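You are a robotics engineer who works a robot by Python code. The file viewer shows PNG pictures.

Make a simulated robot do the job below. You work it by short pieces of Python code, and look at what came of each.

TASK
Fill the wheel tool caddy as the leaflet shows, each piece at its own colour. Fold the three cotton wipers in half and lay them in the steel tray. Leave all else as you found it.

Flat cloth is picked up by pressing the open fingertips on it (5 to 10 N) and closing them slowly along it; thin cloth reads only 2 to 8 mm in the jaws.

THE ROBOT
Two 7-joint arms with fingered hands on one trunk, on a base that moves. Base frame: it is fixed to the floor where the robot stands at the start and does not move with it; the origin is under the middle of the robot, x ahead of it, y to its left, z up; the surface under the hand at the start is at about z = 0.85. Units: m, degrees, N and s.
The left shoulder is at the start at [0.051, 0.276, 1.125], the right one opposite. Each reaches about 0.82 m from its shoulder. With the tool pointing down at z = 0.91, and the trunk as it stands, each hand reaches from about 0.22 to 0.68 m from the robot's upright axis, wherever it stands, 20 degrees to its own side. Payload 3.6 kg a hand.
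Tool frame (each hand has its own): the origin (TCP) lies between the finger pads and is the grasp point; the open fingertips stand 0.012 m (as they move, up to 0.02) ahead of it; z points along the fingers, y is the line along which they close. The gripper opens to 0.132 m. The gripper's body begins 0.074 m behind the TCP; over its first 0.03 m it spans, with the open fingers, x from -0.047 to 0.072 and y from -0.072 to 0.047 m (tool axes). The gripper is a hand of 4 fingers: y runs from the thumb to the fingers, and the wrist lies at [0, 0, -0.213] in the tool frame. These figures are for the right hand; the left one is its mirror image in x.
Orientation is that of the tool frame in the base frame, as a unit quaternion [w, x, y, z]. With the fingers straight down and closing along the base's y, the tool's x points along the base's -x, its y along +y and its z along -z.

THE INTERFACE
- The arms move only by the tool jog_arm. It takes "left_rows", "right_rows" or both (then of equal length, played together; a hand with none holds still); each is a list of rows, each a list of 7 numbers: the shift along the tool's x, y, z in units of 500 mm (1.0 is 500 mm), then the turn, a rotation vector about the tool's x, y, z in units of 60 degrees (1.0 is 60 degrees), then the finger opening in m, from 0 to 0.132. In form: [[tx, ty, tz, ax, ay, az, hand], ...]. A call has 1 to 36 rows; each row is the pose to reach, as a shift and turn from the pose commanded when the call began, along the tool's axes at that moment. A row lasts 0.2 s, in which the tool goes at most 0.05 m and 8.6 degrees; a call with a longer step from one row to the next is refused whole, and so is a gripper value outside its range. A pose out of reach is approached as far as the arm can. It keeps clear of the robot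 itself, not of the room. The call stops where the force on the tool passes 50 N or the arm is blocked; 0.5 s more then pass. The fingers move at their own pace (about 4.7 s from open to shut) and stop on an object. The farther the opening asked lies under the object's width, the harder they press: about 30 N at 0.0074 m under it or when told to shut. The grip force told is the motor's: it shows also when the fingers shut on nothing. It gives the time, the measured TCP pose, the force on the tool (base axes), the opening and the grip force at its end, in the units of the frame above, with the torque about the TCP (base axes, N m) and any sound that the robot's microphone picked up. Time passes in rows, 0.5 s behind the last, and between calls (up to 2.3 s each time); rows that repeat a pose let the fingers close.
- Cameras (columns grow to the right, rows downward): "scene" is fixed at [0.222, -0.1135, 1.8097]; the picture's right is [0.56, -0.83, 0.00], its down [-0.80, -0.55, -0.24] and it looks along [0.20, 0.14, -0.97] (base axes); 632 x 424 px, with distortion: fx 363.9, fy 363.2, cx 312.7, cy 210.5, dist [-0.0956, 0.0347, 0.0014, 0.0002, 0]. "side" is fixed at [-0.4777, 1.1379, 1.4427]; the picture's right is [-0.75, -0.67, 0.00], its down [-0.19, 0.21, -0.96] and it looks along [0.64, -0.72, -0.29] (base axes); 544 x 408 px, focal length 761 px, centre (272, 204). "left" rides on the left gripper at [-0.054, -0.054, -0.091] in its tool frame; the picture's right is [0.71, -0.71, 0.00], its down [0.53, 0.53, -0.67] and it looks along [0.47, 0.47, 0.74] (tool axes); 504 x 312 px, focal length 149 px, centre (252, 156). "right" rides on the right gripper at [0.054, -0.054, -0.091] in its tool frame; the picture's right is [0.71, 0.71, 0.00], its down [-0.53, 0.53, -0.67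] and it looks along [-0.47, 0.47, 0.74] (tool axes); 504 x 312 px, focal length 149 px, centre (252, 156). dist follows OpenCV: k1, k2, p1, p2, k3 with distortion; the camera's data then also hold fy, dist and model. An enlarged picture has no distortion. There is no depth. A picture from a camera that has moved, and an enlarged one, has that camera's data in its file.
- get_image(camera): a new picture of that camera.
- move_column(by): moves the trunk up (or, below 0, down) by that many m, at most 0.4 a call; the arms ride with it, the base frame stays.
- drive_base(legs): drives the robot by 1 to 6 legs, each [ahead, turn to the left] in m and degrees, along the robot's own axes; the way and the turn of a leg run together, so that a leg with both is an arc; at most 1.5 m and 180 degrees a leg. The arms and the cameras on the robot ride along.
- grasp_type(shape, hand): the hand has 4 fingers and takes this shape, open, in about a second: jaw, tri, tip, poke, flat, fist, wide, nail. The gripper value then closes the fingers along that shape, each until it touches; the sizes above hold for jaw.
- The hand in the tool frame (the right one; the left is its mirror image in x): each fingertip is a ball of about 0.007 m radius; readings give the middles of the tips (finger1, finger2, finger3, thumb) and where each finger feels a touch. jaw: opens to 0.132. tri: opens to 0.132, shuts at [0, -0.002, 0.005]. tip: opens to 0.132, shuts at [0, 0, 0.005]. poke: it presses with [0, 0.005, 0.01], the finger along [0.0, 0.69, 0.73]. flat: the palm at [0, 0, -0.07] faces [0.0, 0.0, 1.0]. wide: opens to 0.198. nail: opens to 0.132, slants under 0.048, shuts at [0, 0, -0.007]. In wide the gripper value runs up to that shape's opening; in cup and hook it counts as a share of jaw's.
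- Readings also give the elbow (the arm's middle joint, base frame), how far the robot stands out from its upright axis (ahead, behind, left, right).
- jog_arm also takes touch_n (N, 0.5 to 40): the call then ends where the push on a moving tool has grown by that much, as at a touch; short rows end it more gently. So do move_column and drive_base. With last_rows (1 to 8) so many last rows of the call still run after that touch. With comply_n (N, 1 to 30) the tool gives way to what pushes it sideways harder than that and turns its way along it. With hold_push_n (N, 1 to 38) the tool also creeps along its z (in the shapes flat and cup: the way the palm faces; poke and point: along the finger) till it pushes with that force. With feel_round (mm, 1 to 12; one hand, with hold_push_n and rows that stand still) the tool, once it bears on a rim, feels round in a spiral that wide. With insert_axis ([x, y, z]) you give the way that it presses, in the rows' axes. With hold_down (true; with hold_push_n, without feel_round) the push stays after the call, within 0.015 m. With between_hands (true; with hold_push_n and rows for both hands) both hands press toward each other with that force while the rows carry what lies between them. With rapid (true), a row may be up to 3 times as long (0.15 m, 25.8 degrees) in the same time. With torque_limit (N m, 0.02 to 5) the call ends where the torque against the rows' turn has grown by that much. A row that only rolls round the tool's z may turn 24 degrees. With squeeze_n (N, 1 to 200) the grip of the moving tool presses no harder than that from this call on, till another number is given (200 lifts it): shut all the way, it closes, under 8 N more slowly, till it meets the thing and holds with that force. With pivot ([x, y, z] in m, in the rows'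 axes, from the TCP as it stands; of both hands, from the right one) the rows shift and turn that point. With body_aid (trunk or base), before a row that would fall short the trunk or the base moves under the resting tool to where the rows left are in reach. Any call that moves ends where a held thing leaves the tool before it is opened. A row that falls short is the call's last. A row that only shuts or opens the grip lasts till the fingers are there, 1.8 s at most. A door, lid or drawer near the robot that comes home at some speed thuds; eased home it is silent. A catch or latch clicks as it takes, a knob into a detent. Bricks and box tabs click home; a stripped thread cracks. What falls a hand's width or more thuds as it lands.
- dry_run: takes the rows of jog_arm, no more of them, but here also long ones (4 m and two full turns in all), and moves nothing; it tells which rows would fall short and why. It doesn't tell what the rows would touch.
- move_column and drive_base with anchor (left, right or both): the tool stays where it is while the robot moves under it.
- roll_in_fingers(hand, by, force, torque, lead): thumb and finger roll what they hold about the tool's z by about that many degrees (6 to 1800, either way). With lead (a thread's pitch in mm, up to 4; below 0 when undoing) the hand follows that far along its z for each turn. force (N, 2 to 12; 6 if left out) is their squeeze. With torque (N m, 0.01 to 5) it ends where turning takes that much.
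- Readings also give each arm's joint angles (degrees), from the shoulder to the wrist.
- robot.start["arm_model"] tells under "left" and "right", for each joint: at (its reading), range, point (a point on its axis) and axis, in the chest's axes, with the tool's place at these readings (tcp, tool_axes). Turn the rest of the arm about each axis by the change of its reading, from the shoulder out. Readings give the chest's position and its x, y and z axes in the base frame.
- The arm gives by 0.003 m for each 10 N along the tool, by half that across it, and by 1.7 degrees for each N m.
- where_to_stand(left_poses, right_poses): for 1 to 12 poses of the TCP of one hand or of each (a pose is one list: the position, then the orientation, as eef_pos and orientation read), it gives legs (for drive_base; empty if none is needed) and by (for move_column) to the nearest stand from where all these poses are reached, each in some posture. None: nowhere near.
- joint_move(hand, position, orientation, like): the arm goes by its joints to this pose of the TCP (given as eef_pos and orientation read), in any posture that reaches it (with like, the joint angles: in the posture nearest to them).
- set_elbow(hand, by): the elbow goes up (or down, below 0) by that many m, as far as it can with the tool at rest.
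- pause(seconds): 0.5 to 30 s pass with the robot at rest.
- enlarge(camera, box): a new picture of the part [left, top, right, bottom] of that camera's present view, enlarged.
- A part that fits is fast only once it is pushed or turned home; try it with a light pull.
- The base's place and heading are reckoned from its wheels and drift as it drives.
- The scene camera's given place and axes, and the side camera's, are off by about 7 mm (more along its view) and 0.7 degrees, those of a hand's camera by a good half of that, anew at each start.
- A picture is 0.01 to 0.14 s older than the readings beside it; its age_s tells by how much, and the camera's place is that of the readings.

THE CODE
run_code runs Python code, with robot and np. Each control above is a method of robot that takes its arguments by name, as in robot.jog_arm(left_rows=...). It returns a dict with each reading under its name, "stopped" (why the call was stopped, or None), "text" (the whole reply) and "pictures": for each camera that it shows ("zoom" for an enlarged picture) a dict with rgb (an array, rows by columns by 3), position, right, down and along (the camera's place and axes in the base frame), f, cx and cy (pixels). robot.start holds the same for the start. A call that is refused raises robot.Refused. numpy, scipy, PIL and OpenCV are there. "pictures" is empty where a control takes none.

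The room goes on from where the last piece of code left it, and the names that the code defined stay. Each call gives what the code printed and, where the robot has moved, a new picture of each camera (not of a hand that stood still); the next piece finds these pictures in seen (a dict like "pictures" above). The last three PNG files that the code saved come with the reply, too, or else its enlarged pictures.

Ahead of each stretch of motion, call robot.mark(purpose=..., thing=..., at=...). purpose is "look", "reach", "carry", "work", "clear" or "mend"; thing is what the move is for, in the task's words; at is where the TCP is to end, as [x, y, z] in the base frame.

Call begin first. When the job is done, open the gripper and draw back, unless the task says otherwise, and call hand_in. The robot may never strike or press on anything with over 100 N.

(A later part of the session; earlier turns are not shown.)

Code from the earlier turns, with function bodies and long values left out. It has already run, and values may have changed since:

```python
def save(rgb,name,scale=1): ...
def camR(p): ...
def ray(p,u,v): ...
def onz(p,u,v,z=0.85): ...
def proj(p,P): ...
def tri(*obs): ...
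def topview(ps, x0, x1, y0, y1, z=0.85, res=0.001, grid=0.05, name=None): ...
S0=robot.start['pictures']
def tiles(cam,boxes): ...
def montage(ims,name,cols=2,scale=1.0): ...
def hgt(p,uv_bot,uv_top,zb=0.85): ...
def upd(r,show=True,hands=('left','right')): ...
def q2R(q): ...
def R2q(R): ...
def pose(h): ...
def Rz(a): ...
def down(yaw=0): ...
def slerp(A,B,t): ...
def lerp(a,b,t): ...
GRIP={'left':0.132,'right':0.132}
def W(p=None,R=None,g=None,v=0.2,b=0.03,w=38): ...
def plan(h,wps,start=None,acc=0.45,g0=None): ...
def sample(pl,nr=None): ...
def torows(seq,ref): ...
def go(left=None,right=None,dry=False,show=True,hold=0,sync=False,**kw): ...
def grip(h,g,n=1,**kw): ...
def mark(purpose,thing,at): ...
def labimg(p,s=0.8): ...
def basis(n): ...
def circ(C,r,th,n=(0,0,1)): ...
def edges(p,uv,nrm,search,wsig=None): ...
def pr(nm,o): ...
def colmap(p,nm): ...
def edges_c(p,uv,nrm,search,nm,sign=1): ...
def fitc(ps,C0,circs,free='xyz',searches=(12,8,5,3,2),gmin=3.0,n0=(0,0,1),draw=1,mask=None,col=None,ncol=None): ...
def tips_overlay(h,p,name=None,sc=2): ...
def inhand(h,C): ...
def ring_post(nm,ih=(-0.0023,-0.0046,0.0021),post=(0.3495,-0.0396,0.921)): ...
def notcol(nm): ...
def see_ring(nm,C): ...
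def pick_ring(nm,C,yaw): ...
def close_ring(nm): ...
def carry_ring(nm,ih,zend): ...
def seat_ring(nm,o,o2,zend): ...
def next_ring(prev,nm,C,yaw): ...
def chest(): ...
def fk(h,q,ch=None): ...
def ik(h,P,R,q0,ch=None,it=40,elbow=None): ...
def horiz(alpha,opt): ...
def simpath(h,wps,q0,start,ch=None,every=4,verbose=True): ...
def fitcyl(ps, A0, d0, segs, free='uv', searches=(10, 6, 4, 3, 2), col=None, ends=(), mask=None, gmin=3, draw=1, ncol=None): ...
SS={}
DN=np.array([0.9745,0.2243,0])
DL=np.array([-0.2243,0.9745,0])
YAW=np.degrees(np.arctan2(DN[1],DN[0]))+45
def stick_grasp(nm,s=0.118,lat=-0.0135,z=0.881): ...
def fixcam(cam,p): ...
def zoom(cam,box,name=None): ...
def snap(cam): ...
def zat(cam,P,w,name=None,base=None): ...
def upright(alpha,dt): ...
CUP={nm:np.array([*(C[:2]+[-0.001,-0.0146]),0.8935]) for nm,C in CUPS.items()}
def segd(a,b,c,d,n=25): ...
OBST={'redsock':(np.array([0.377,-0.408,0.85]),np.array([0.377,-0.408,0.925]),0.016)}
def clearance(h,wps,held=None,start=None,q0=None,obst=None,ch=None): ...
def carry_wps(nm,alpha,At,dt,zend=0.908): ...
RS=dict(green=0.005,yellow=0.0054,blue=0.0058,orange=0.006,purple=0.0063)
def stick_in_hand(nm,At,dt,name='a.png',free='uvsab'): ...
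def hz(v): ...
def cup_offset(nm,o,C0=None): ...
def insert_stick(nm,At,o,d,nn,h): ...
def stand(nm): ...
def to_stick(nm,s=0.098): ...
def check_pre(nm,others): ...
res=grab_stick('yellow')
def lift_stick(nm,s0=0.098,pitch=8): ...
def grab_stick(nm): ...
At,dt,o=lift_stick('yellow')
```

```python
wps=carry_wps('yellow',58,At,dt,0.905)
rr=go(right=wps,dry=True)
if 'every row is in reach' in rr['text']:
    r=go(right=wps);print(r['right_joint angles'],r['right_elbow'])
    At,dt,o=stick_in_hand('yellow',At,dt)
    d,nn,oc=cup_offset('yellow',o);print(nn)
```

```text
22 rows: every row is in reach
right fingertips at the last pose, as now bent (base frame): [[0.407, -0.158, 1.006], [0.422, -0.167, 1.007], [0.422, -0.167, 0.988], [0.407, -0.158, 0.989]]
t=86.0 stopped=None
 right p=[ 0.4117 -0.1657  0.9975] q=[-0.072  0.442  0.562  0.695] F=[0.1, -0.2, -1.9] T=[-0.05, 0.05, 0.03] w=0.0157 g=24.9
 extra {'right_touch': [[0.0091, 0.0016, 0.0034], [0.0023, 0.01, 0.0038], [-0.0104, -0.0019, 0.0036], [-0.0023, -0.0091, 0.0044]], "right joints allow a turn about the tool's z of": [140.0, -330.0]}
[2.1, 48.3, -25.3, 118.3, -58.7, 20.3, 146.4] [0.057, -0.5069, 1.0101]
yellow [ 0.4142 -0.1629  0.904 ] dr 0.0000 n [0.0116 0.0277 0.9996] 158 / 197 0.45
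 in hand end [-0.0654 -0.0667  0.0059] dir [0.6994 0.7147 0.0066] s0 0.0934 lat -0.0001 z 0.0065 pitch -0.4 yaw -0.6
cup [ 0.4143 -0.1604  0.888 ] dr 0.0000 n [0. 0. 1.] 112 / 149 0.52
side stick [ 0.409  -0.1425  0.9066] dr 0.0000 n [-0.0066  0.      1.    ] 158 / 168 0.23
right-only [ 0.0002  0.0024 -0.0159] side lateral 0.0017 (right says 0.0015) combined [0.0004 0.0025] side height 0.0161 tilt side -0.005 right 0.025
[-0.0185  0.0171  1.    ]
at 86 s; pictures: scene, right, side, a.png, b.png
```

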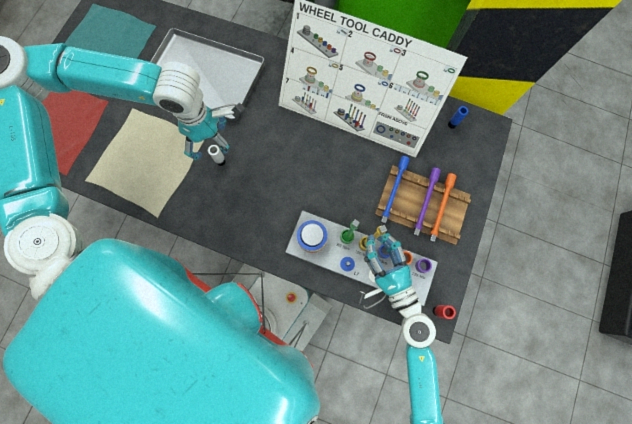

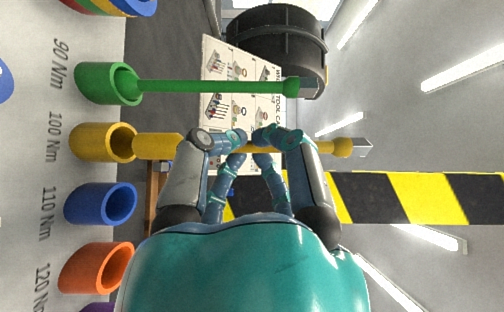

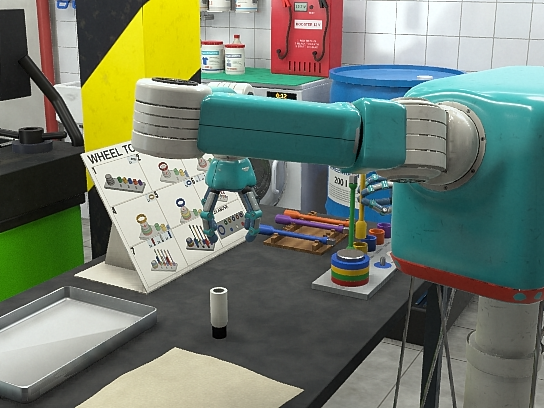

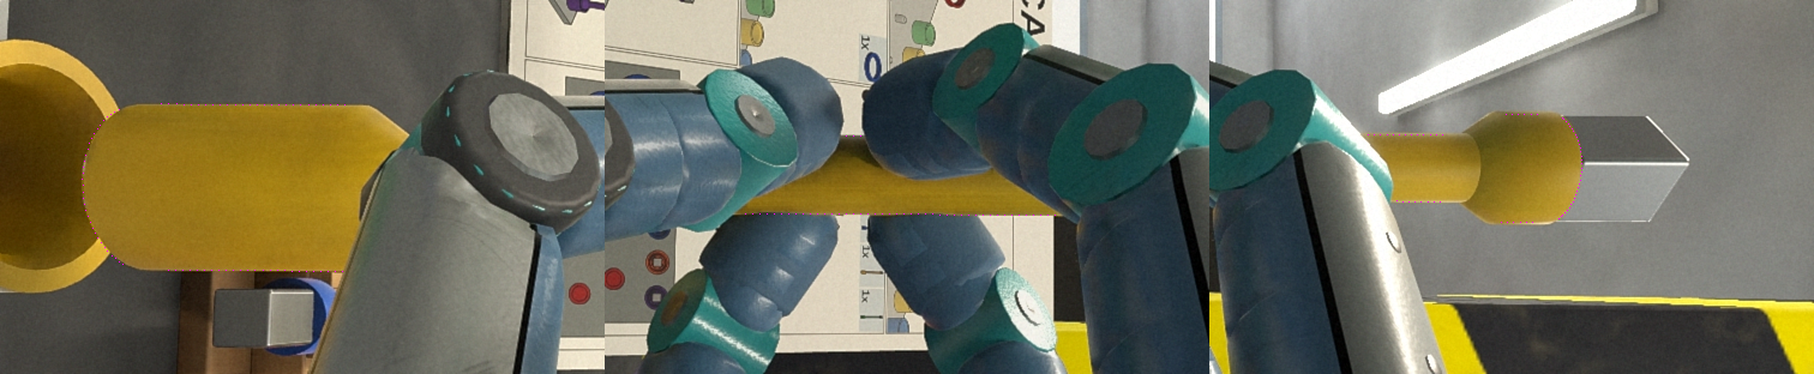

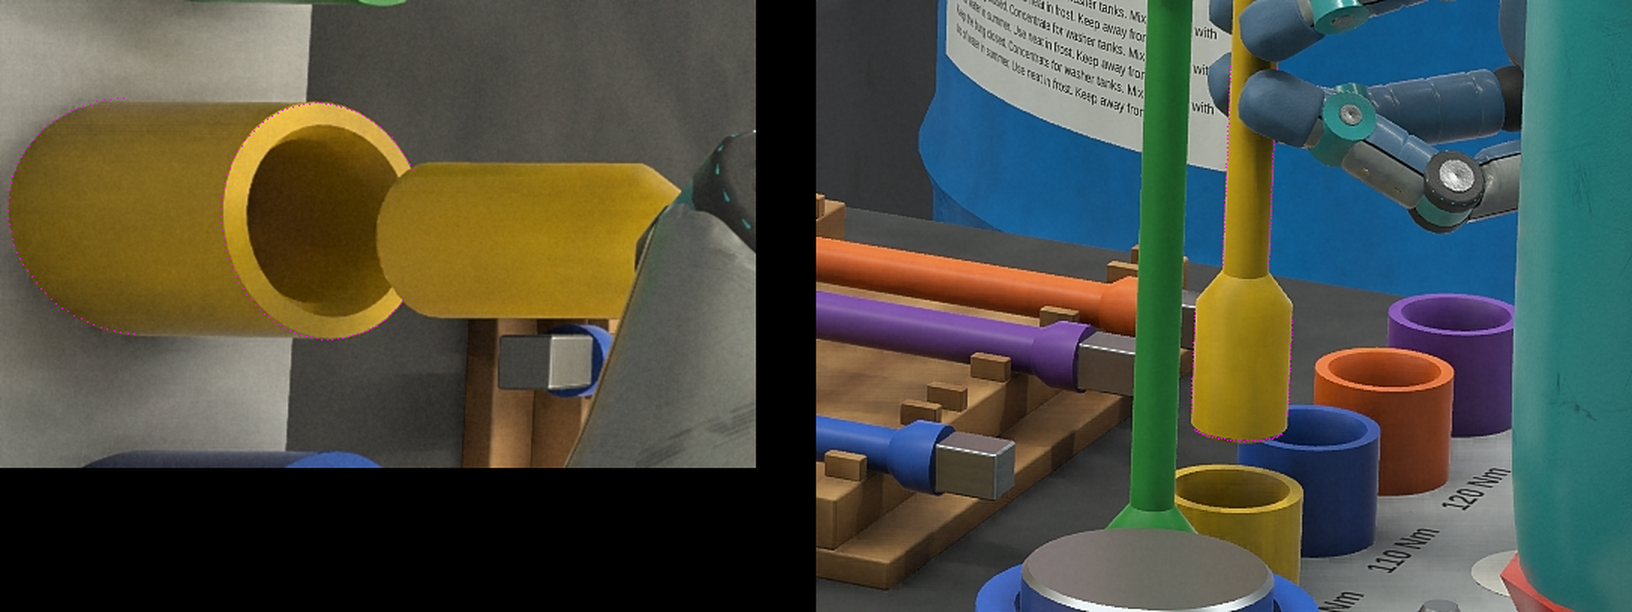

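```python
r=insert_stick('yellow',At,o,d,nn*[0.7,0.7,1],0.016)
ps=zat('scene',[0.38,-0.39,0.92],90,None,S0['scene'])
orr=fitc(ps,[0.381,-0.393,0.935],[(0,0.0151,'all')],'xy',searches=(16,10,6,4,2),col='red');pr('red socket scene',orr)
stand('yellow')
def static_clear(nm,al,s0,pitch,q0=(10,46,-28,105,-50,40,140)):
    t=np.radians(pitch);dt=np.array([np.cos(t)/2**.5,np.cos(t)/2**.5,-np.sin(t)]);At=np.array([0,0,0.006])-s0*dt
    Rg=upright(al,dt);T=np.array([*CUP[nm][:2],0.86])-Rg.apply(At)
    q,e,_=ik('right',T+[0,0,0.01],Rg,q0,it=200)
    print(nm,al,s0,pitch,end=' ');clearance('right',[W(T)],start=(T+[0,0,0.01],Rg),q0=q,obst={'redsock':OBST['redsock']})
for nm,als in(('blue',(45,52,60,110)),('orange',(40,75,100,110)),('purple',(60,90,100,110))):
    for al in als:
        for s0,pitch in((0.1,0),(0.107,12)): static_clear(nm,al,s0,pitch)
```

```text
t=88.6 stopped=stopped in row 10 (right hand): the force on the tool changed by as much as was asked; the commanded pose now lies on the row's line, as far along as the tool got
 right p=[ 0.4132 -0.1646  0.9546] q=[-0.078  0.444  0.558  0.696] F=[0.0, -0.2, -1.2] T=[-0.04, 0.03, 0.02] w=0.0157 g=24.7
 extra {'right_touch': [[0.0093, 0.0017, 0.0041], [0.0018, 0.0095, 0.0042], [-0.0108, -0.0016, 0.0037], [-0.0017, -0.0094, 0.0041]], "right joints allow a turn about the tool's z of": [140.0, -320.0], 'stopped in row 10 (right hand)': "the force on the tool changed by as much as was asked; the commanded pose now lies on the row's line, as far along as the tool got"}
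sank below rim 0.026879420151989852
red socket scene [ 0.3791 -0.3959  0.935 ] dr 0.0000 n [0. 0. 1.] 54 / 120 1.19
blue 45 0.1 0 2 rows; held zmin 9.000 {'redsock': (0.044, 'body', 1)} q end [ -7.  41. -19. 114. -53.  18. 134.] elbow [ 0.0087 -0.4824  0.9853]
blue 45 0.107 12 2 rows; held zmin 9.000 {'redsock': (0.064, 'body', 1)} q end [ 12.  69. -46. 123. -62.  -7. 162.] elbow [ 0.0888 -0.5641  1.1048]
blue 52 0.1 0 2 rows; held zmin 9.000 {'redsock': (0.023, 'body', 1)} q end [ -4.  43. -18. 109. -49.  28. 132.] elbow [ 0.0241 -0.4877  0.9895]
blue 52 0.107 12 2 rows; held zmin 9.000 {'redsock': (0.049, 'body', 1)} q end [  5.  62. -32. 118. -60.  12. 156.] elbow [ 0.0671 -0.5495  1.0682]
blue 60 0.1 0 2 rows; held zmin 9.000 {'redsock': (-0.0, 'body', 1)} q end [ -0.  44. -18. 104. -46.  38. 131.] elbow [ 0.0456 -0.4924  0.9947]
blue 60 0.107 12 2 rows; held zmin 9.000 {'redsock': (0.034, 'body', 1)} q end [  5.  58. -26. 112. -55.  27. 149.] elbow [ 0.0713 -0.5391  1.0529]
blue 110 0.1 0 2 rows; held zmin 9.000 {'redsock': (0.005, 'fore', 1)} q end [ 36.  38. -33.  56. -40. 100. 122.] elbow [ 0.2257 -0.4415  1.0408]
blue 110 0.107 12 2 rows; held zmin 9.000 {'redsock': (0.045, 'fore', 1)} q end [ 37.  45. -35.  67. -46.  93. 128.] elbow [ 0.2212 -0.4684  1.0623]
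orange 40 0.1 0 2 rows; held zmin 9.000 {'redsock': (0.015, 'body', 1)} q end [-10.  42. -12. 111. -49.  20. 132.] elbow [-0.0045 -0.4855  0.989 ]
orange 40 0.107 12 2 rows; held zmin 9.000 {'redsock': (0.036, 'body', 1)} q end [  1.  67. -31. 120. -58.  -1. 158.] elbow [ 0.0487 -0.5635  1.0902]
orange 75 0.1 0 2 rows; held zmin 9.000 {'redsock': (-0.022, 'body', 1)} q end [ 10.  47. -17.  84. -38.  65. 127.] elbow [ 0.1    -0.5022  1.0159]
orange 75 0.107 12 2 rows; held zmin 9.000 {'redsock': (0.013, 'body', 1)} q end [ 12.  56. -21.  92. -44.  57. 137.] elbow [ 0.1042 -0.5318  1.0538]
orange 100 0.1 0 2 rows; held zmin 9.000 {'redsock': (0.011, 'cam', 1)} q end [ 31.  43. -28.  57. -39.  97. 122.] elbow [ 0.1998 -0.4689  1.0416]
orange 100 0.107 12 2 rows; held zmin 9.000 {'redsock': (0.038, 'cam', 1)} q end [ 31.  50. -30.  68. -44.  89. 128.] elbow [ 0.1926 -0.4951  1.0648]
orange 110 0.1 0 2 rows; held zmin 9.000 {'redsock': (0.016, 'cam', 1)} q end [ 40.  39. -33.  42. -41. 110. 117.] elbow [ 0.2434 -0.4387  1.0577]
orange 110 0.107 12 2 rows; held zmin 9.000 {'redsock': (0.038, 'cam', 1)} q end [ 39.  46. -34.  56. -45. 101. 123.] elbow [ 0.2298 -0.4699  1.074 ]
purple 60 0.1 0 2 rows; held zmin 9.000 {'redsock': (-0.025, 'body', 1)} q end [  2.  48. -10.  88. -37.  55. 126.] elbow [ 0.0575 -0.511   1.0146]
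purple 60 0.107 12 2 rows; held zmin 9.000 {'redsock': (0.005, 'body', 1)} q end [  3.  59. -14.  97. -43.  46. 138.] elbow [ 0.062  -0.5447  1.0593]
purple 90 0.1 0 2 rows; held zmin 9.000 {'redsock': (0.001, 'cam', 1)} q end [ 27.  47. -22.  56. -37.  94. 121.] elbow [ 0.1776 -0.4885  1.0439]
purple 90 0.107 12 2 rows; held zmin 9.000 {'redsock': (0.028, 'cam', 1)} q end [ 26.  54. -25.  67. -42.  86. 127.] elbow [ 0.1674 -0.5142  1.0684]
purple 100 0.1 0 2 rows; held zmin 9.000 {'redsock': (0.007, 'cam', 1)} q end [ 37.  43. -28.  39. -40. 109. 117.] elbow [ 0.2262 -0.4615  1.0604]
purple 100 0.107 12 2 rows; held zmin 9.000 {'redsock': (0.031, 'cam', 1)} q end [ 35.  50. -29.  55. -44.  99. 123.] elbow [ 0.208  -0.4923  1.0771]
purple 110 0.1 0 row 0 ik err 0.06349263210667144 [ 55.  42. -83.  21.  -3. 115. 100.]
row 1 ik err 0.05252942648825388 [ 55.  40. -84.  16.  -2. 115.  99.]
2 rows; held zmin 9.000 {'redsock': (0.021, 'cam', 1)} q end [ 55.  40. -84.  16.  -2. 115.  99.] elbow [ 0.2897 -0.4024  1.0927]
purple 110 0.107 12 2 rows; held zmin 9.000 {'redsock': (0.041, 'cam', 1)} q end [ 45.  45. -35.  40. -48. 112. 116.] elbow [ 0.2512 -0.4599  1.0908]
at 89 s; pictures: scene, right, side, a.png, b.png
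```

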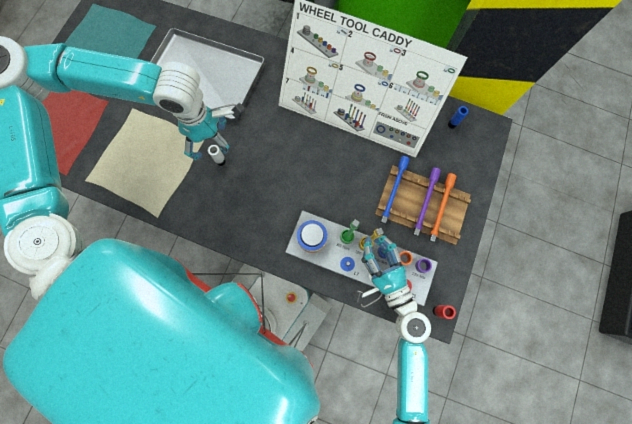

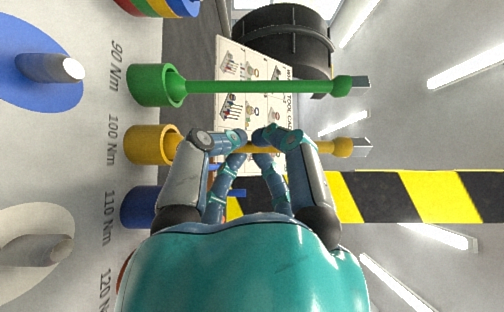

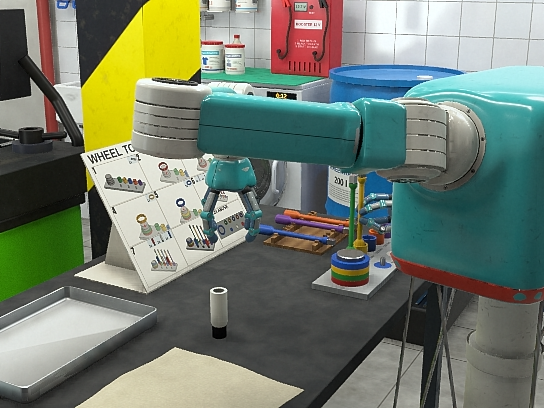

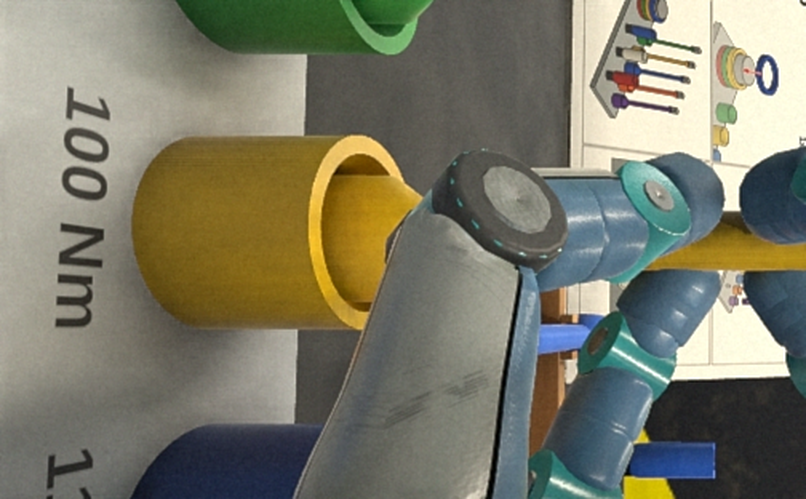

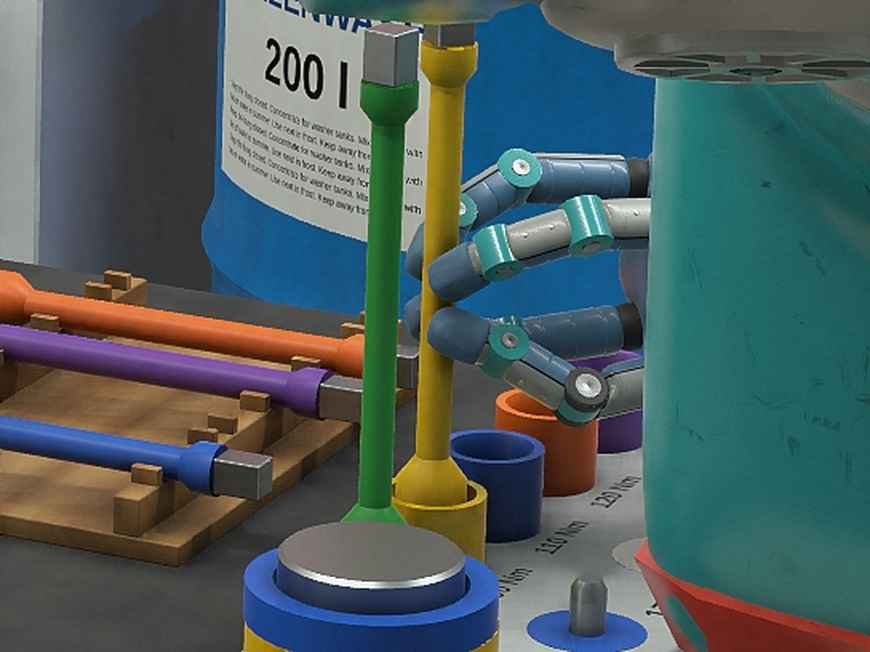

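```python
def to_stick(nm,s=0.098,via=None,back=0.05):
    P,R=pose('right');g=stick_grasp(nm,s=s,lat=-0.0135,z=0.8845+RS[nm]-0.005);Rg=down(YAW)
    zt=hz(R.apply([0,0,1]));P1=P-back*zt+[0,0,0.02]
    w=[W(P1,R,0.04,v=0.12,b=0.025)]
    if via is not None: w.append(W(via[0],slerp(R,Rg,via[1]),b=0.08))
    return g,w+[W([g[0]-0.005,g[1]-0.015,0.97],slerp(R,Rg,0.95),b=0.05),W(g+[0,0,0.03],Rg,v=0.15,b=0.02),W(g,v=0.05)]
GRIP['right']=0.04
g,wps=to_stick('blue',0.115,([0.47,-0.27,1.0],0.45))
clearance('right',wps[:1])
q=clearance('right',wps[1:],start=(wps[0]['p'],wps[0]['R']))
r=go(right=wps,dry=True)
```

```text
4 rows; held zmin 9.000 {'redsock': (0.04, 'fore', 0), 'green': (0.024, 'f0', 0), 'yellow': (-0.004, 'f1', 0)} q end [ -8.  46. -16. 115. -52.  31. 136.] elbow [ 0.0081 -0.5006  1.0017]
25 rows; held zmin 9.000 {'redsock': (0.023, 'body', 2), 'green': (0.066, 'f0', 0), 'yellow': (0.029, 'f0', 0)} q end [  68.   24.  -63.   54. -109.   84.   73.] elbow [ 0.3355 -0.3178  1.1394]
27 rows: every row is in reach
right fingertips at the last pose, as now bent (base frame): [[0.562, -0.16, 0.881], [0.558, -0.142, 0.881], [0.575, -0.138, 0.881], [0.578, -0.155, 0.881]]
at 89 s; pictures: scene, side
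```

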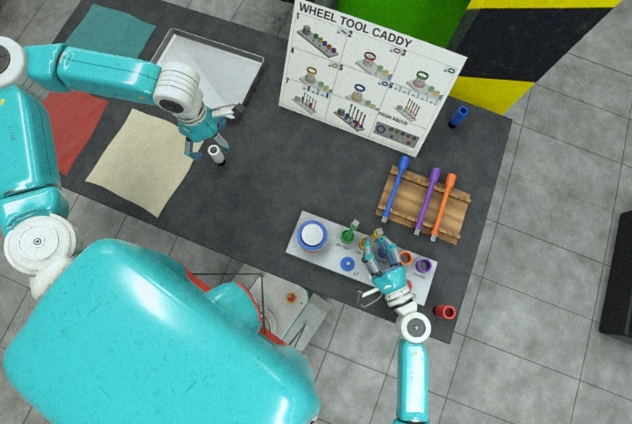

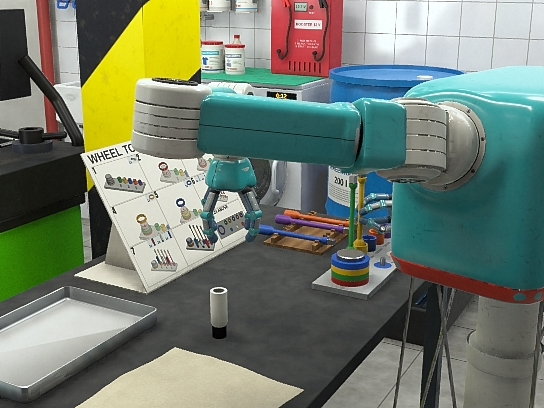

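```python
wps[0]['p']=wps[0]['p']+[0,0,0.02];wps[1]['p']=np.array([0.47,-0.27,1.02])
clearance('right',wps[1:],start=(wps[0]['p'],wps[0]['R']))
mark('clear','yellow torque stick',wps[0]['p'])
grip('right',0.04)
mark('reach','blue torque stick',g)
r=go(right=wps)
def check_pre(nm,others):
    P,R=pose('right');pz=zoom('right',[190,70,314,190]);out=[]
    for n2 in [nm]+others:
        A=SS[n2]['C']+DL*-0.014-DN*0.004;A[2]=0.878+RS[n2]-0.005
        s0=(P-A)@SS[n2]['n']
        try:
            o=fitcyl(pz,A,SS[n2]['n'],[(s0-0.008,s0+0.008,RS[n2])] if n2==nm else [(s0-0.03,s0+0.03,RS[n2])],'u',col=n2 if n2!='blue' else None,searches=(8,6,4,3,2))
            X=o['C']+o['n']*s0;los=X-pz['position'];k=(los@DL)/-los[2];out.append((k,(o['C']-A)@DL));print(n2,'lat resid %.4f'%out[-1][1],'k %.2f'%k,o['inl'],o['N'],'row',(proj(pz,X)[1]-pz['cy'])/pz['f']*149.1+156)
        except Exception as e: print(n2,'fail')
    A=SS[nm]['C']+DL*-0.014;print('tcp lat %.4f z %.4f'%((P-A)@DL,P[2]))
    if len(out)>1:
        M=np.array([[1,k] for k,_ in out]);sol=np.linalg.lstsq(M,[v for _,v in out],rcond=None)[0];print('stick offset lat %.4f z %.4f'%tuple(sol))
    save(pz.get('_ov',pz['rgb']),'a.png',1.6);zat('side',P+[0,0.02,0.005],90,'b.png',S0['side'])
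check_pre('blue',['purple'])
```

```text
25 rows; held zmin 9.000 {'redsock': (0.04, 'body', 2), 'green': (0.066, 'f0', 0), 'yellow': (0.029, 'f0', 0)} q end [  68.   24.  -64.   55. -109.   84.   73.] elbow [ 0.3356 -0.3179  1.1397]
t=89.9 stopped=None
 right p=[ 0.4137 -0.1645  0.9544] q=[-0.078  0.444  0.558  0.696] F=[-0.1, -0.4, 0.2] T=[-0.03, 0.03, 0.01] w=0.0398 g=0.0
 extra {'left_mean force': [-0.18, 0.08, 0.13], 'right_mean force': [-0.19, -0.25, 0.03], "right joints allow a turn about the tool's z of": [140.0, -320.0]}
t=95.7 stopped=None
 right p=[ 0.5677 -0.149   0.8858] q=[ 0.002 -0.484  0.875  0.003] F=[0.1, -0.2, 0.0] T=[0.02, 0.0, 0.0] w=0.0401 g=0.0
 extra {"right joints allow a turn about the tool's z of": [100.0, -240.0]}
blue lat resid -0.0013 k 0.75 24 32 row 141.9634895540835
purple fail
tcp lat 0.0013 z 0.8858
at 96 s; pictures: scene, right, side, a.png, b.png
```

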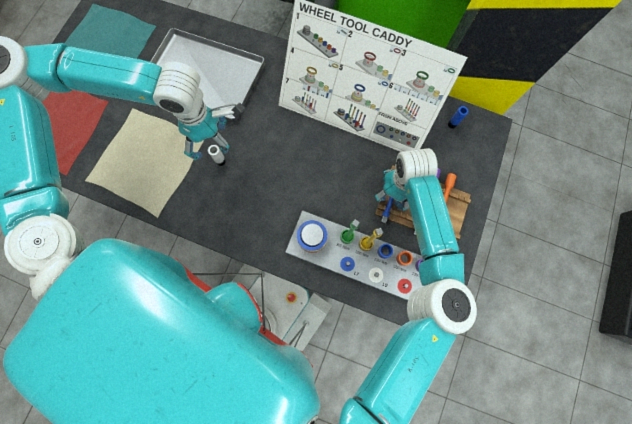

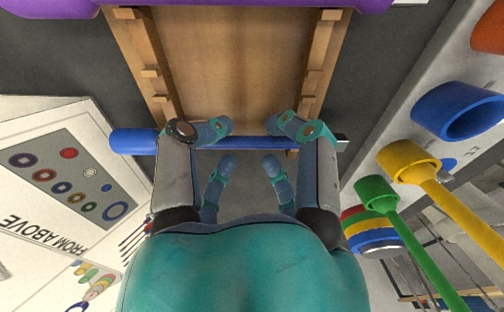

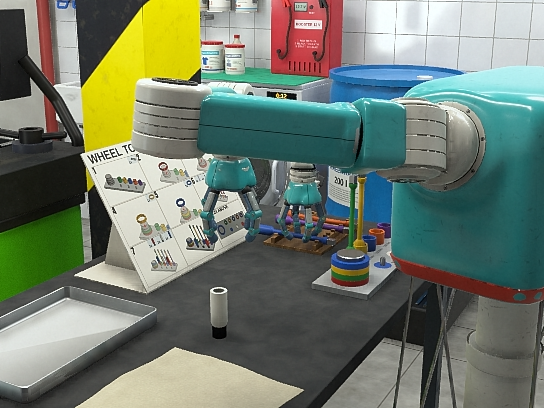

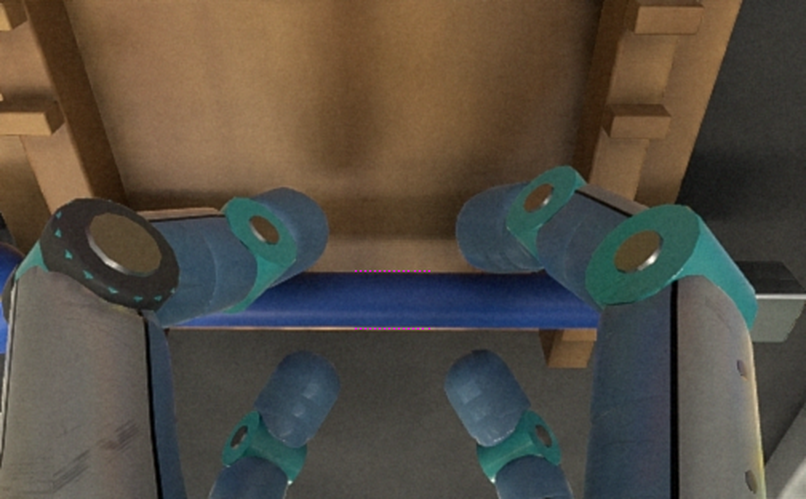

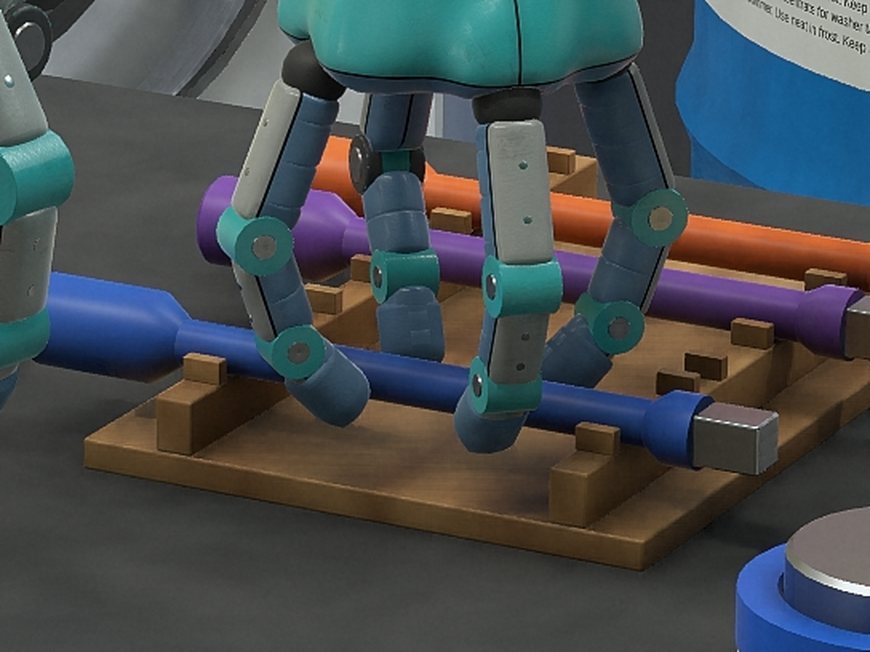

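```python
def grab_stick(nm,shift=(0,0,0),sq=30,s0=0.11):
    P,R=pose('right');row=[float(x) for x in R.inv().apply(shift)/0.5]+[0,0,0]
    r=upd(robot.jog_arm(right_rows=[row+[0.034],row+[0.008],row+[0.008]],squeeze_n=sq),True,('right',));GRIP['right']=0.008;print(r['right_fingertips'])
    if r['right_grasp_force']<10 or sum(t is not None for t in r.get('right_touch',[]))<4: print('NO HOLD');zat('side',pose('right')[0]+[0,0.02,0.005],90,'b.png',S0['side']);return None
    return lift_stick(nm,s0,6)
res=grab_stick('blue',DL*-0.0023+[0,0,-0.0003])
if res: At,dt,o=res
```

```text
t=97.1 stopped=None
 right p=[ 0.569  -0.151   0.8847] q=[ 0.002 -0.484  0.875  0.003] F=[0.4, 0.1, 0.2] T=[-0.01, 0.03, 0.01] w=0.0194 g=27.1
 extra {'left_mean force': [-0.22, 0.25, 0.23], 'right_mean force': [0.54, 0.04, 0.1], 'right_touch': [[0.0096, 0.002, 0.0025], [0.0022, 0.0096, 0.0031], [-0.0104, -0.0018, 0.0037], [-0.0011, -0.0097, 0.0043]], "right joints allow a turn about the tool's z of": [100.0, -240.0]}
[[0.0135, 0.0003, 0.0025], [-0.0005, 0.0128, 0.004], [-0.013, -0.0001, 0.0031], [-0.0004, -0.0132, 0.0026]]
t=98.3 stopped=None
 right p=[ 0.5647 -0.1511  0.9454] q=[ 0.001 -0.484  0.875  0.   ] F=[0.2, -0.4, -2.3] T=[0.03, 0.1, 0.0] w=0.0203 g=30.3
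 extra {'right_touch': [[0.0105, 0.0019, 0.0027], [0.0019, 0.01, 0.004], [-0.0099, -0.0031, 0.0068], [-0.0027, -0.0099, 0.005]], "right joints allow a turn about the tool's z of": [100.0, -250.0]}
blue [ 0.6731 -0.1264  0.9237] dr 0.0000 n [-0.9675 -0.2134  0.1358] 145 / 156 0.23
 in hand end [-0.0785 -0.0787  0.0219] dir [ 0.6947  0.706  -0.1377] s0 0.1122 lat -0.0008 z 0.0065 pitch 7.9 yaw -0.5
at 98 s; pictures: scene, right, side, b.png, a.png
```

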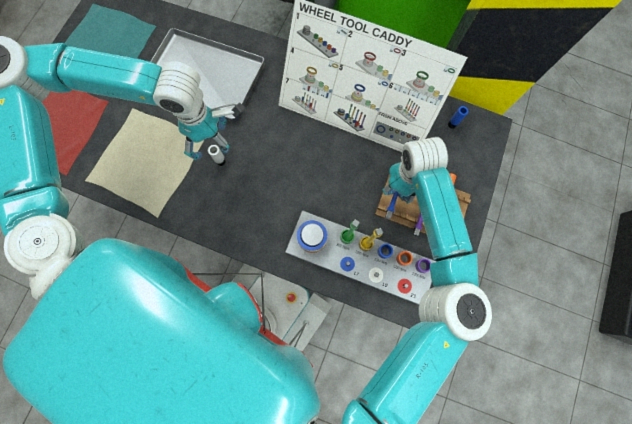

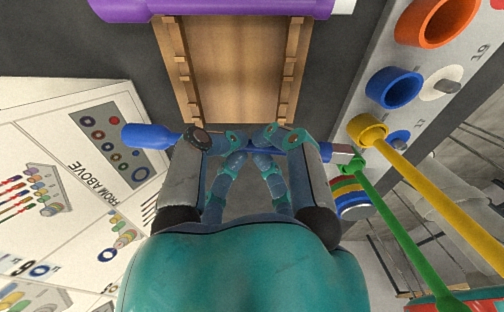

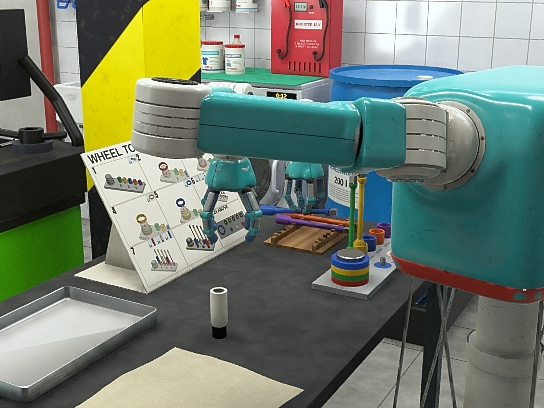

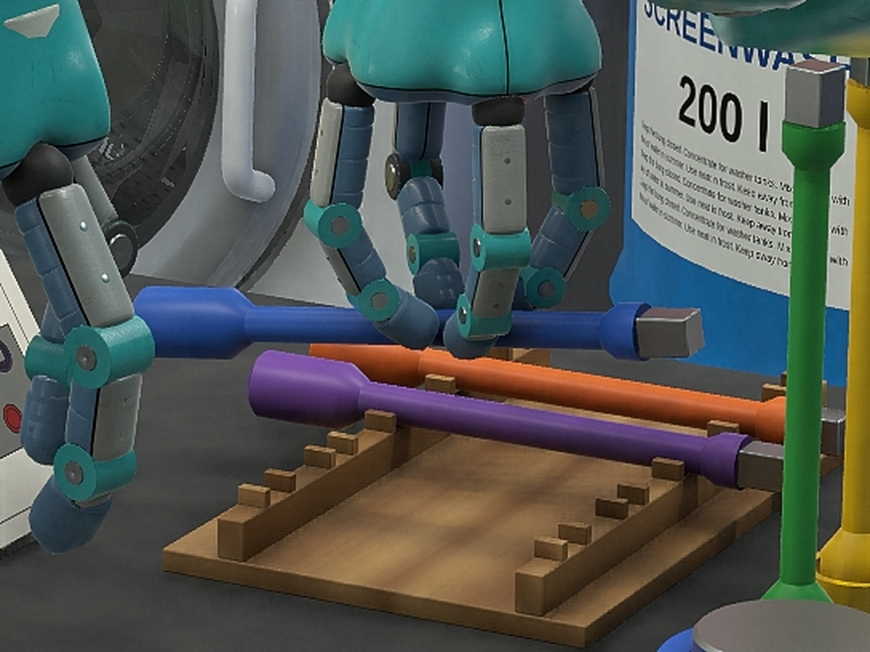

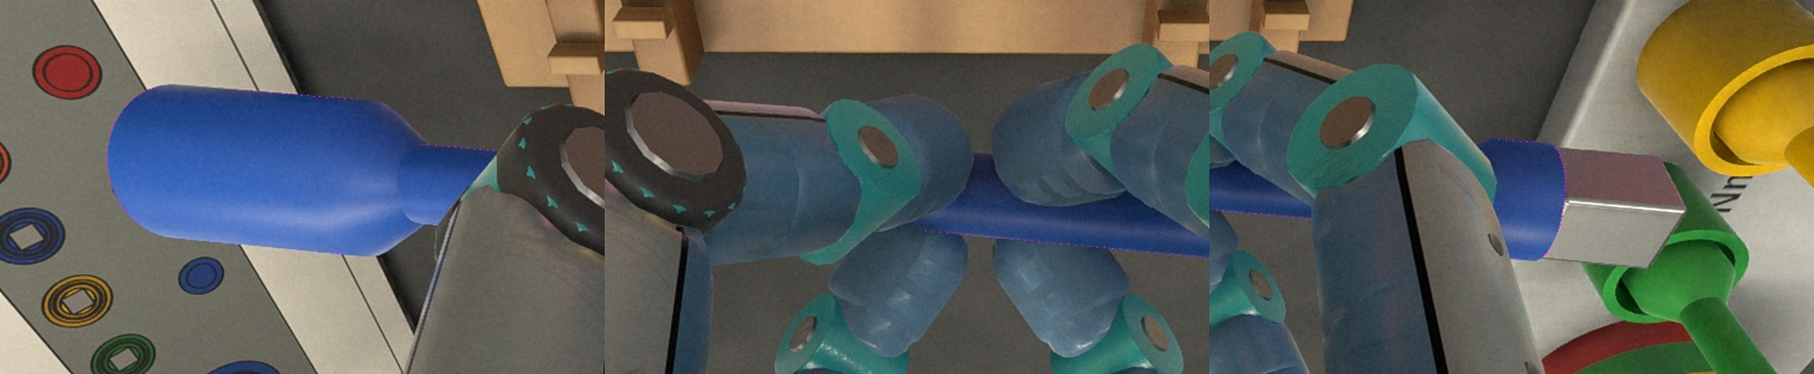

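```python
def carry_wps(nm,alpha,At,dt,zend=0.903,via=None):
    P,R=pose('right');Rg=upright(alpha,dt);E=np.array([*(CUP[nm][:2]+[-0.0005,0.0015]),zend]);T=E-Rg.apply(At)
    v=P+(T-P)*[0.3,0.3,0]+[0,0,1.015-P[2]] if via is None else np.array(via)
    return [W(v,slerp(R,Rg,0.35),b=0.08),W(T+[0.016,-0.012,0.02],slerp(R,Rg,0.93),b=0.03),W(T,Rg,v=0.1)]
wps=carry_wps('blue',58,At,dt,via=[0.525,-0.215,1.02]);T=wps[-1]['p']
clearance('right',wps+[W(T-[0,0,0.043])],(At,At+dt*0.195,0.012))
clearance('right',wps,(At,At+dt*0.195,0.012))
rr=go(right=wps,dry=True)
```

```text
23 rows; held zmin 0.860 {'redsock': (0.032, 'body', 22), 'green': (0.065, 'held', 4), 'yellow': (0.021, 'held', 8)} q end [ -1.  47. -16. 112. -65.  33. 152.] elbow [ 0.0448 -0.5071  1.0091]
22 rows; held zmin 0.903 {'redsock': (0.068, 'body', 21), 'green': (0.065, 'held', 4), 'yellow': (0.021, 'held', 8)} q end [  1.  54. -16. 118. -66.  29. 161.] elbow [ 0.055  -0.5286  1.0351]
22 rows: every row is in reach
right fingertips at the last pose, as now bent (base frame): [[0.418, -0.209, 1.024], [0.433, -0.218, 1.024], [0.431, -0.22, 1.007], [0.417, -0.212, 1.008]]
at 98 s; pictures: scene, side
```

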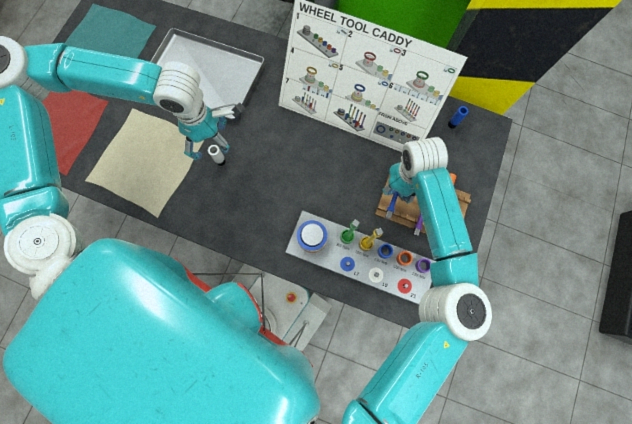

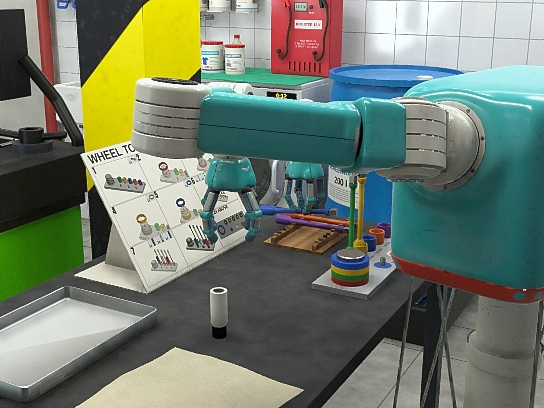

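```python
wps=carry_wps('blue',60,At,dt,via=[0.53,-0.235,1.02])
r=go(right=wps);print(r['right_joint angles'],r['right_elbow'])
At,dt,o=stick_in_hand('blue',At,dt)
d,nn,oc=cup_offset('blue',o);print(nn)
```

```text
t=103.1 stopped=None
 right p=[ 0.4235 -0.2164  1.0158] q=[-0.084  0.457  0.6    0.651] F=[0.4, 0.1, -2.0] T=[-0.06, 0.04, 0.03] w=0.0202 g=30.3
 extra {'right_touch': [[0.0088, 0.0014, 0.0033], [0.0013, 0.0105, 0.0033], [-0.0098, -0.003, 0.007], [-0.0021, -0.009, 0.0047]], "right joints allow a turn about the tool's z of": [120.0, -340.0]}
[2.8, 55.6, -17.2, 117.0, -60.5, 29.9, 157.3] [0.0609, -0.534, 1.044]
blue [ 0.4248 -0.2112  0.9025] dr 0.0000 n [0.0109 0.0083 0.9999] 129 / 135 0.13
 in hand end [-0.0773 -0.0804  0.0208] dir [ 0.6934  0.7096 -0.1255] s0 0.1124 lat 0.0009 z 0.0067 pitch 7.2 yaw -0.7
cup [ 0.4262 -0.2116  0.889 ] dr 0.0000 n [0. 0. 1.] 113 / 137 0.44
side stick [ 0.417  -0.1894  0.9044] dr 0.0000 n [0.1789 0.     0.9839] 40 / 105 1.42
right-only [ 0.0014 -0.0005 -0.0135] side lateral 0.0030 (right says 0.0009) combined [0.0034 0.0003] side height 0.0139 tilt side 0.148 right 0.014
[0.1396 0.0581 1.    ]
at 103 s; pictures: scene, right, side, a.png, b.png
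```

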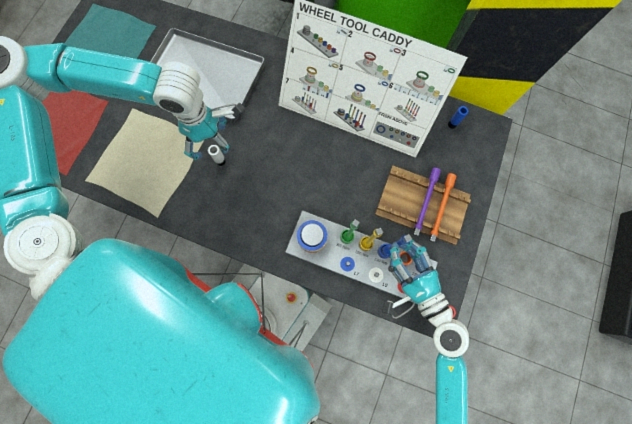

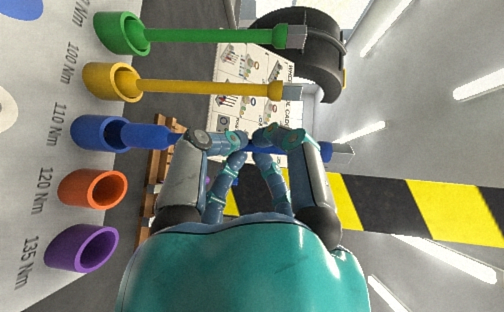

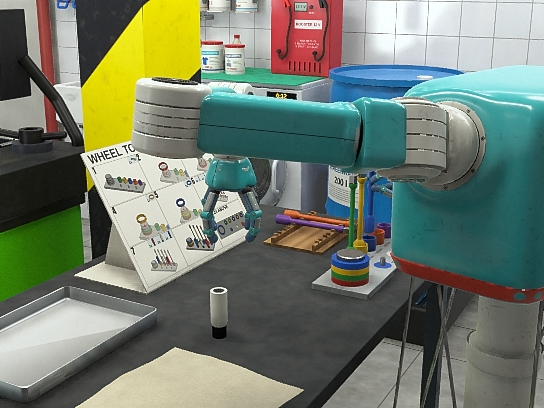

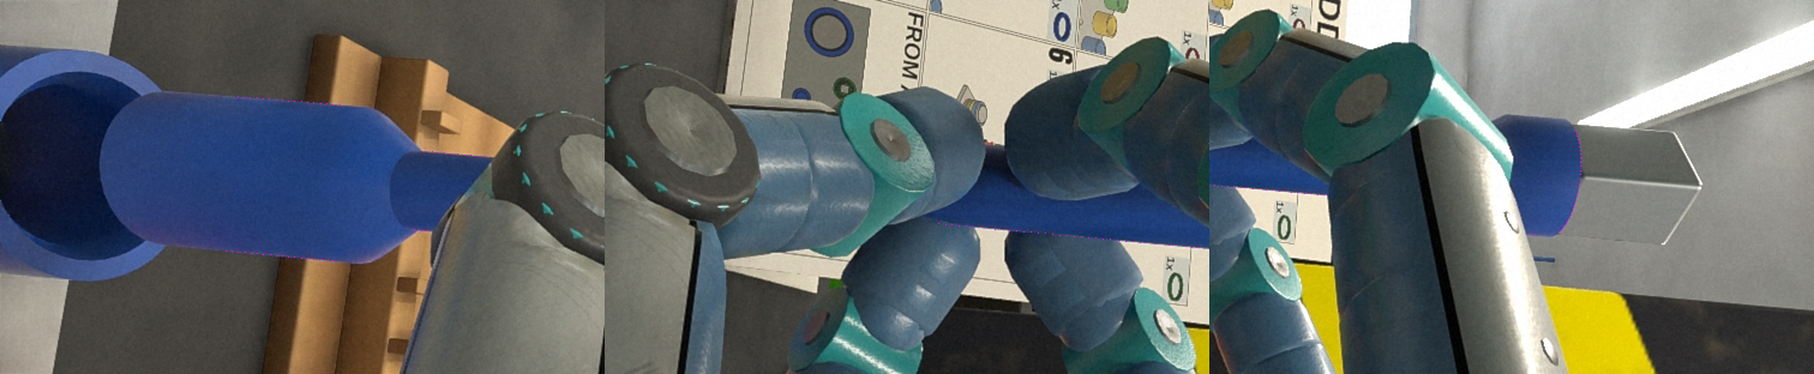

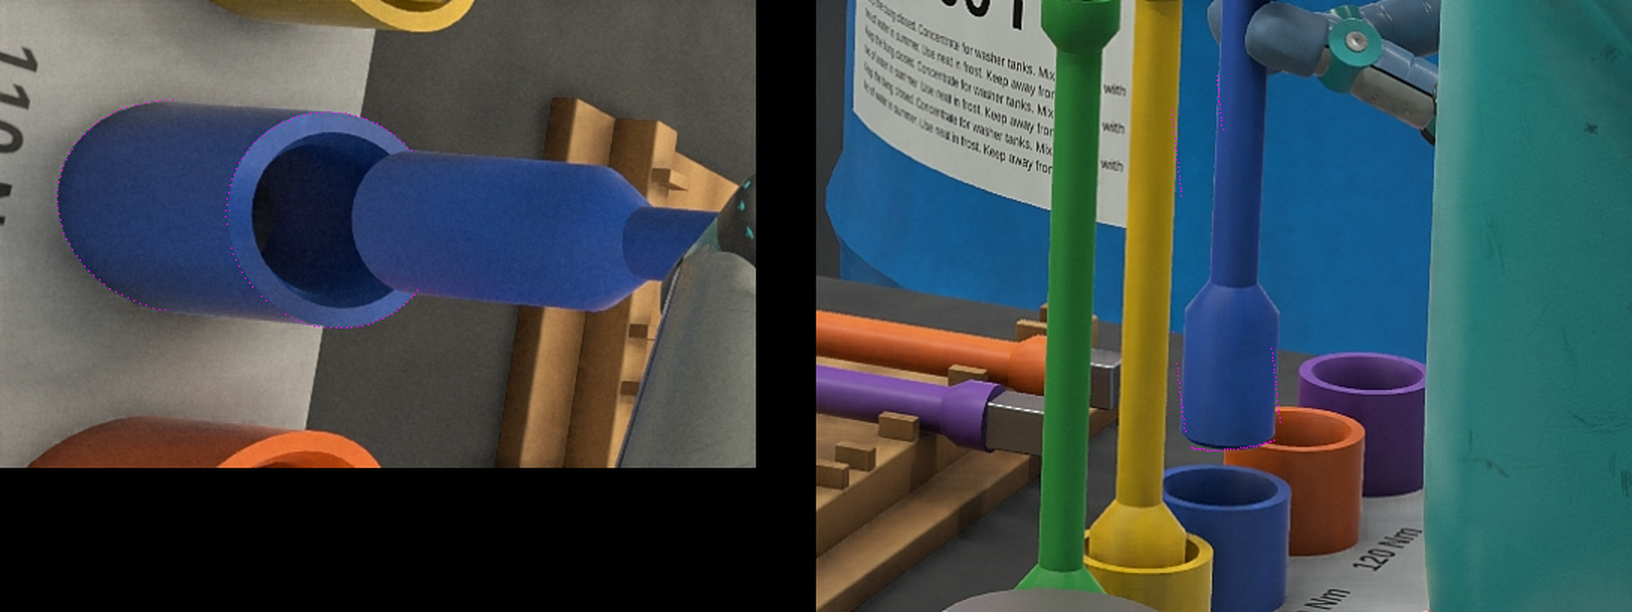

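```python
r=insert_stick('blue',At,o,np.array([0.0018,-0.0003]),np.array([0.004,0.004,1.]),0.0137)
stand('blue')
GRIP['right']=0.04
g,wps=to_stick('orange',0.12,None);wps[0]['p']=wps[0]['p']+[0,0,0.02]
wps.insert(1,W([0.47,-0.30,1.03],slerp(wps[0]['R'],down(YAW),0.45),b=0.08))
clearance('right',wps[:1])
q=clearance('right',wps[1:],start=(wps[0]['p'],wps[0]['R']))
```

```text
t=105.8 stopped=stopped in row 10 (right hand): the force on the tool changed by as much as was asked; the commanded pose now lies on the row's line, as far along as the tool got
 right p=[ 0.424  -0.2166  0.9741] q=[-0.084  0.453  0.598  0.655] F=[0.4, -0.1, -1.7] T=[-0.06, 0.05, 0.06] w=0.0205 g=30.2
 extra {'right_touch': [[0.0107, 0.0012, 0.0035], [0.0017, 0.0097, 0.0039], [-0.0101, -0.0032, 0.0072], [-0.0025, -0.0088, 0.0052]], "right joints allow a turn about the tool's z of": [120.0, -330.0], 'stopped in row 10 (right hand)': "the force on the tool changed by as much as was asked; the commanded pose now lies on the row's line, as far along as the tool got"}
sank below rim 0.027938890598314003
4 rows; held zmin 9.000 {'redsock': (0.031, 'body', 0), 'green': (0.074, 'f0', 0), 'yellow': (0.024, 'f0', 0), 'blue': (-0.004, 'f1', 0)} q end [ -6.  56.  -8. 116. -52.  38. 148.] elbow [ 0.0206 -0.538   1.0453]
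25 rows; held zmin 9.000 {'redsock': (0.054, 'body', 0), 'green': (0.113, 'f0', 0), 'yellow': (0.065, 'f0', 0), 'blue': (0.028, 'f1', 0)} q end [  64.   34.  -56.   49. -110.   84.   56.] elbow [ 0.3216 -0.3759  1.1396]
at 106 s; pictures: scene, right, side, a.png, b.png
```

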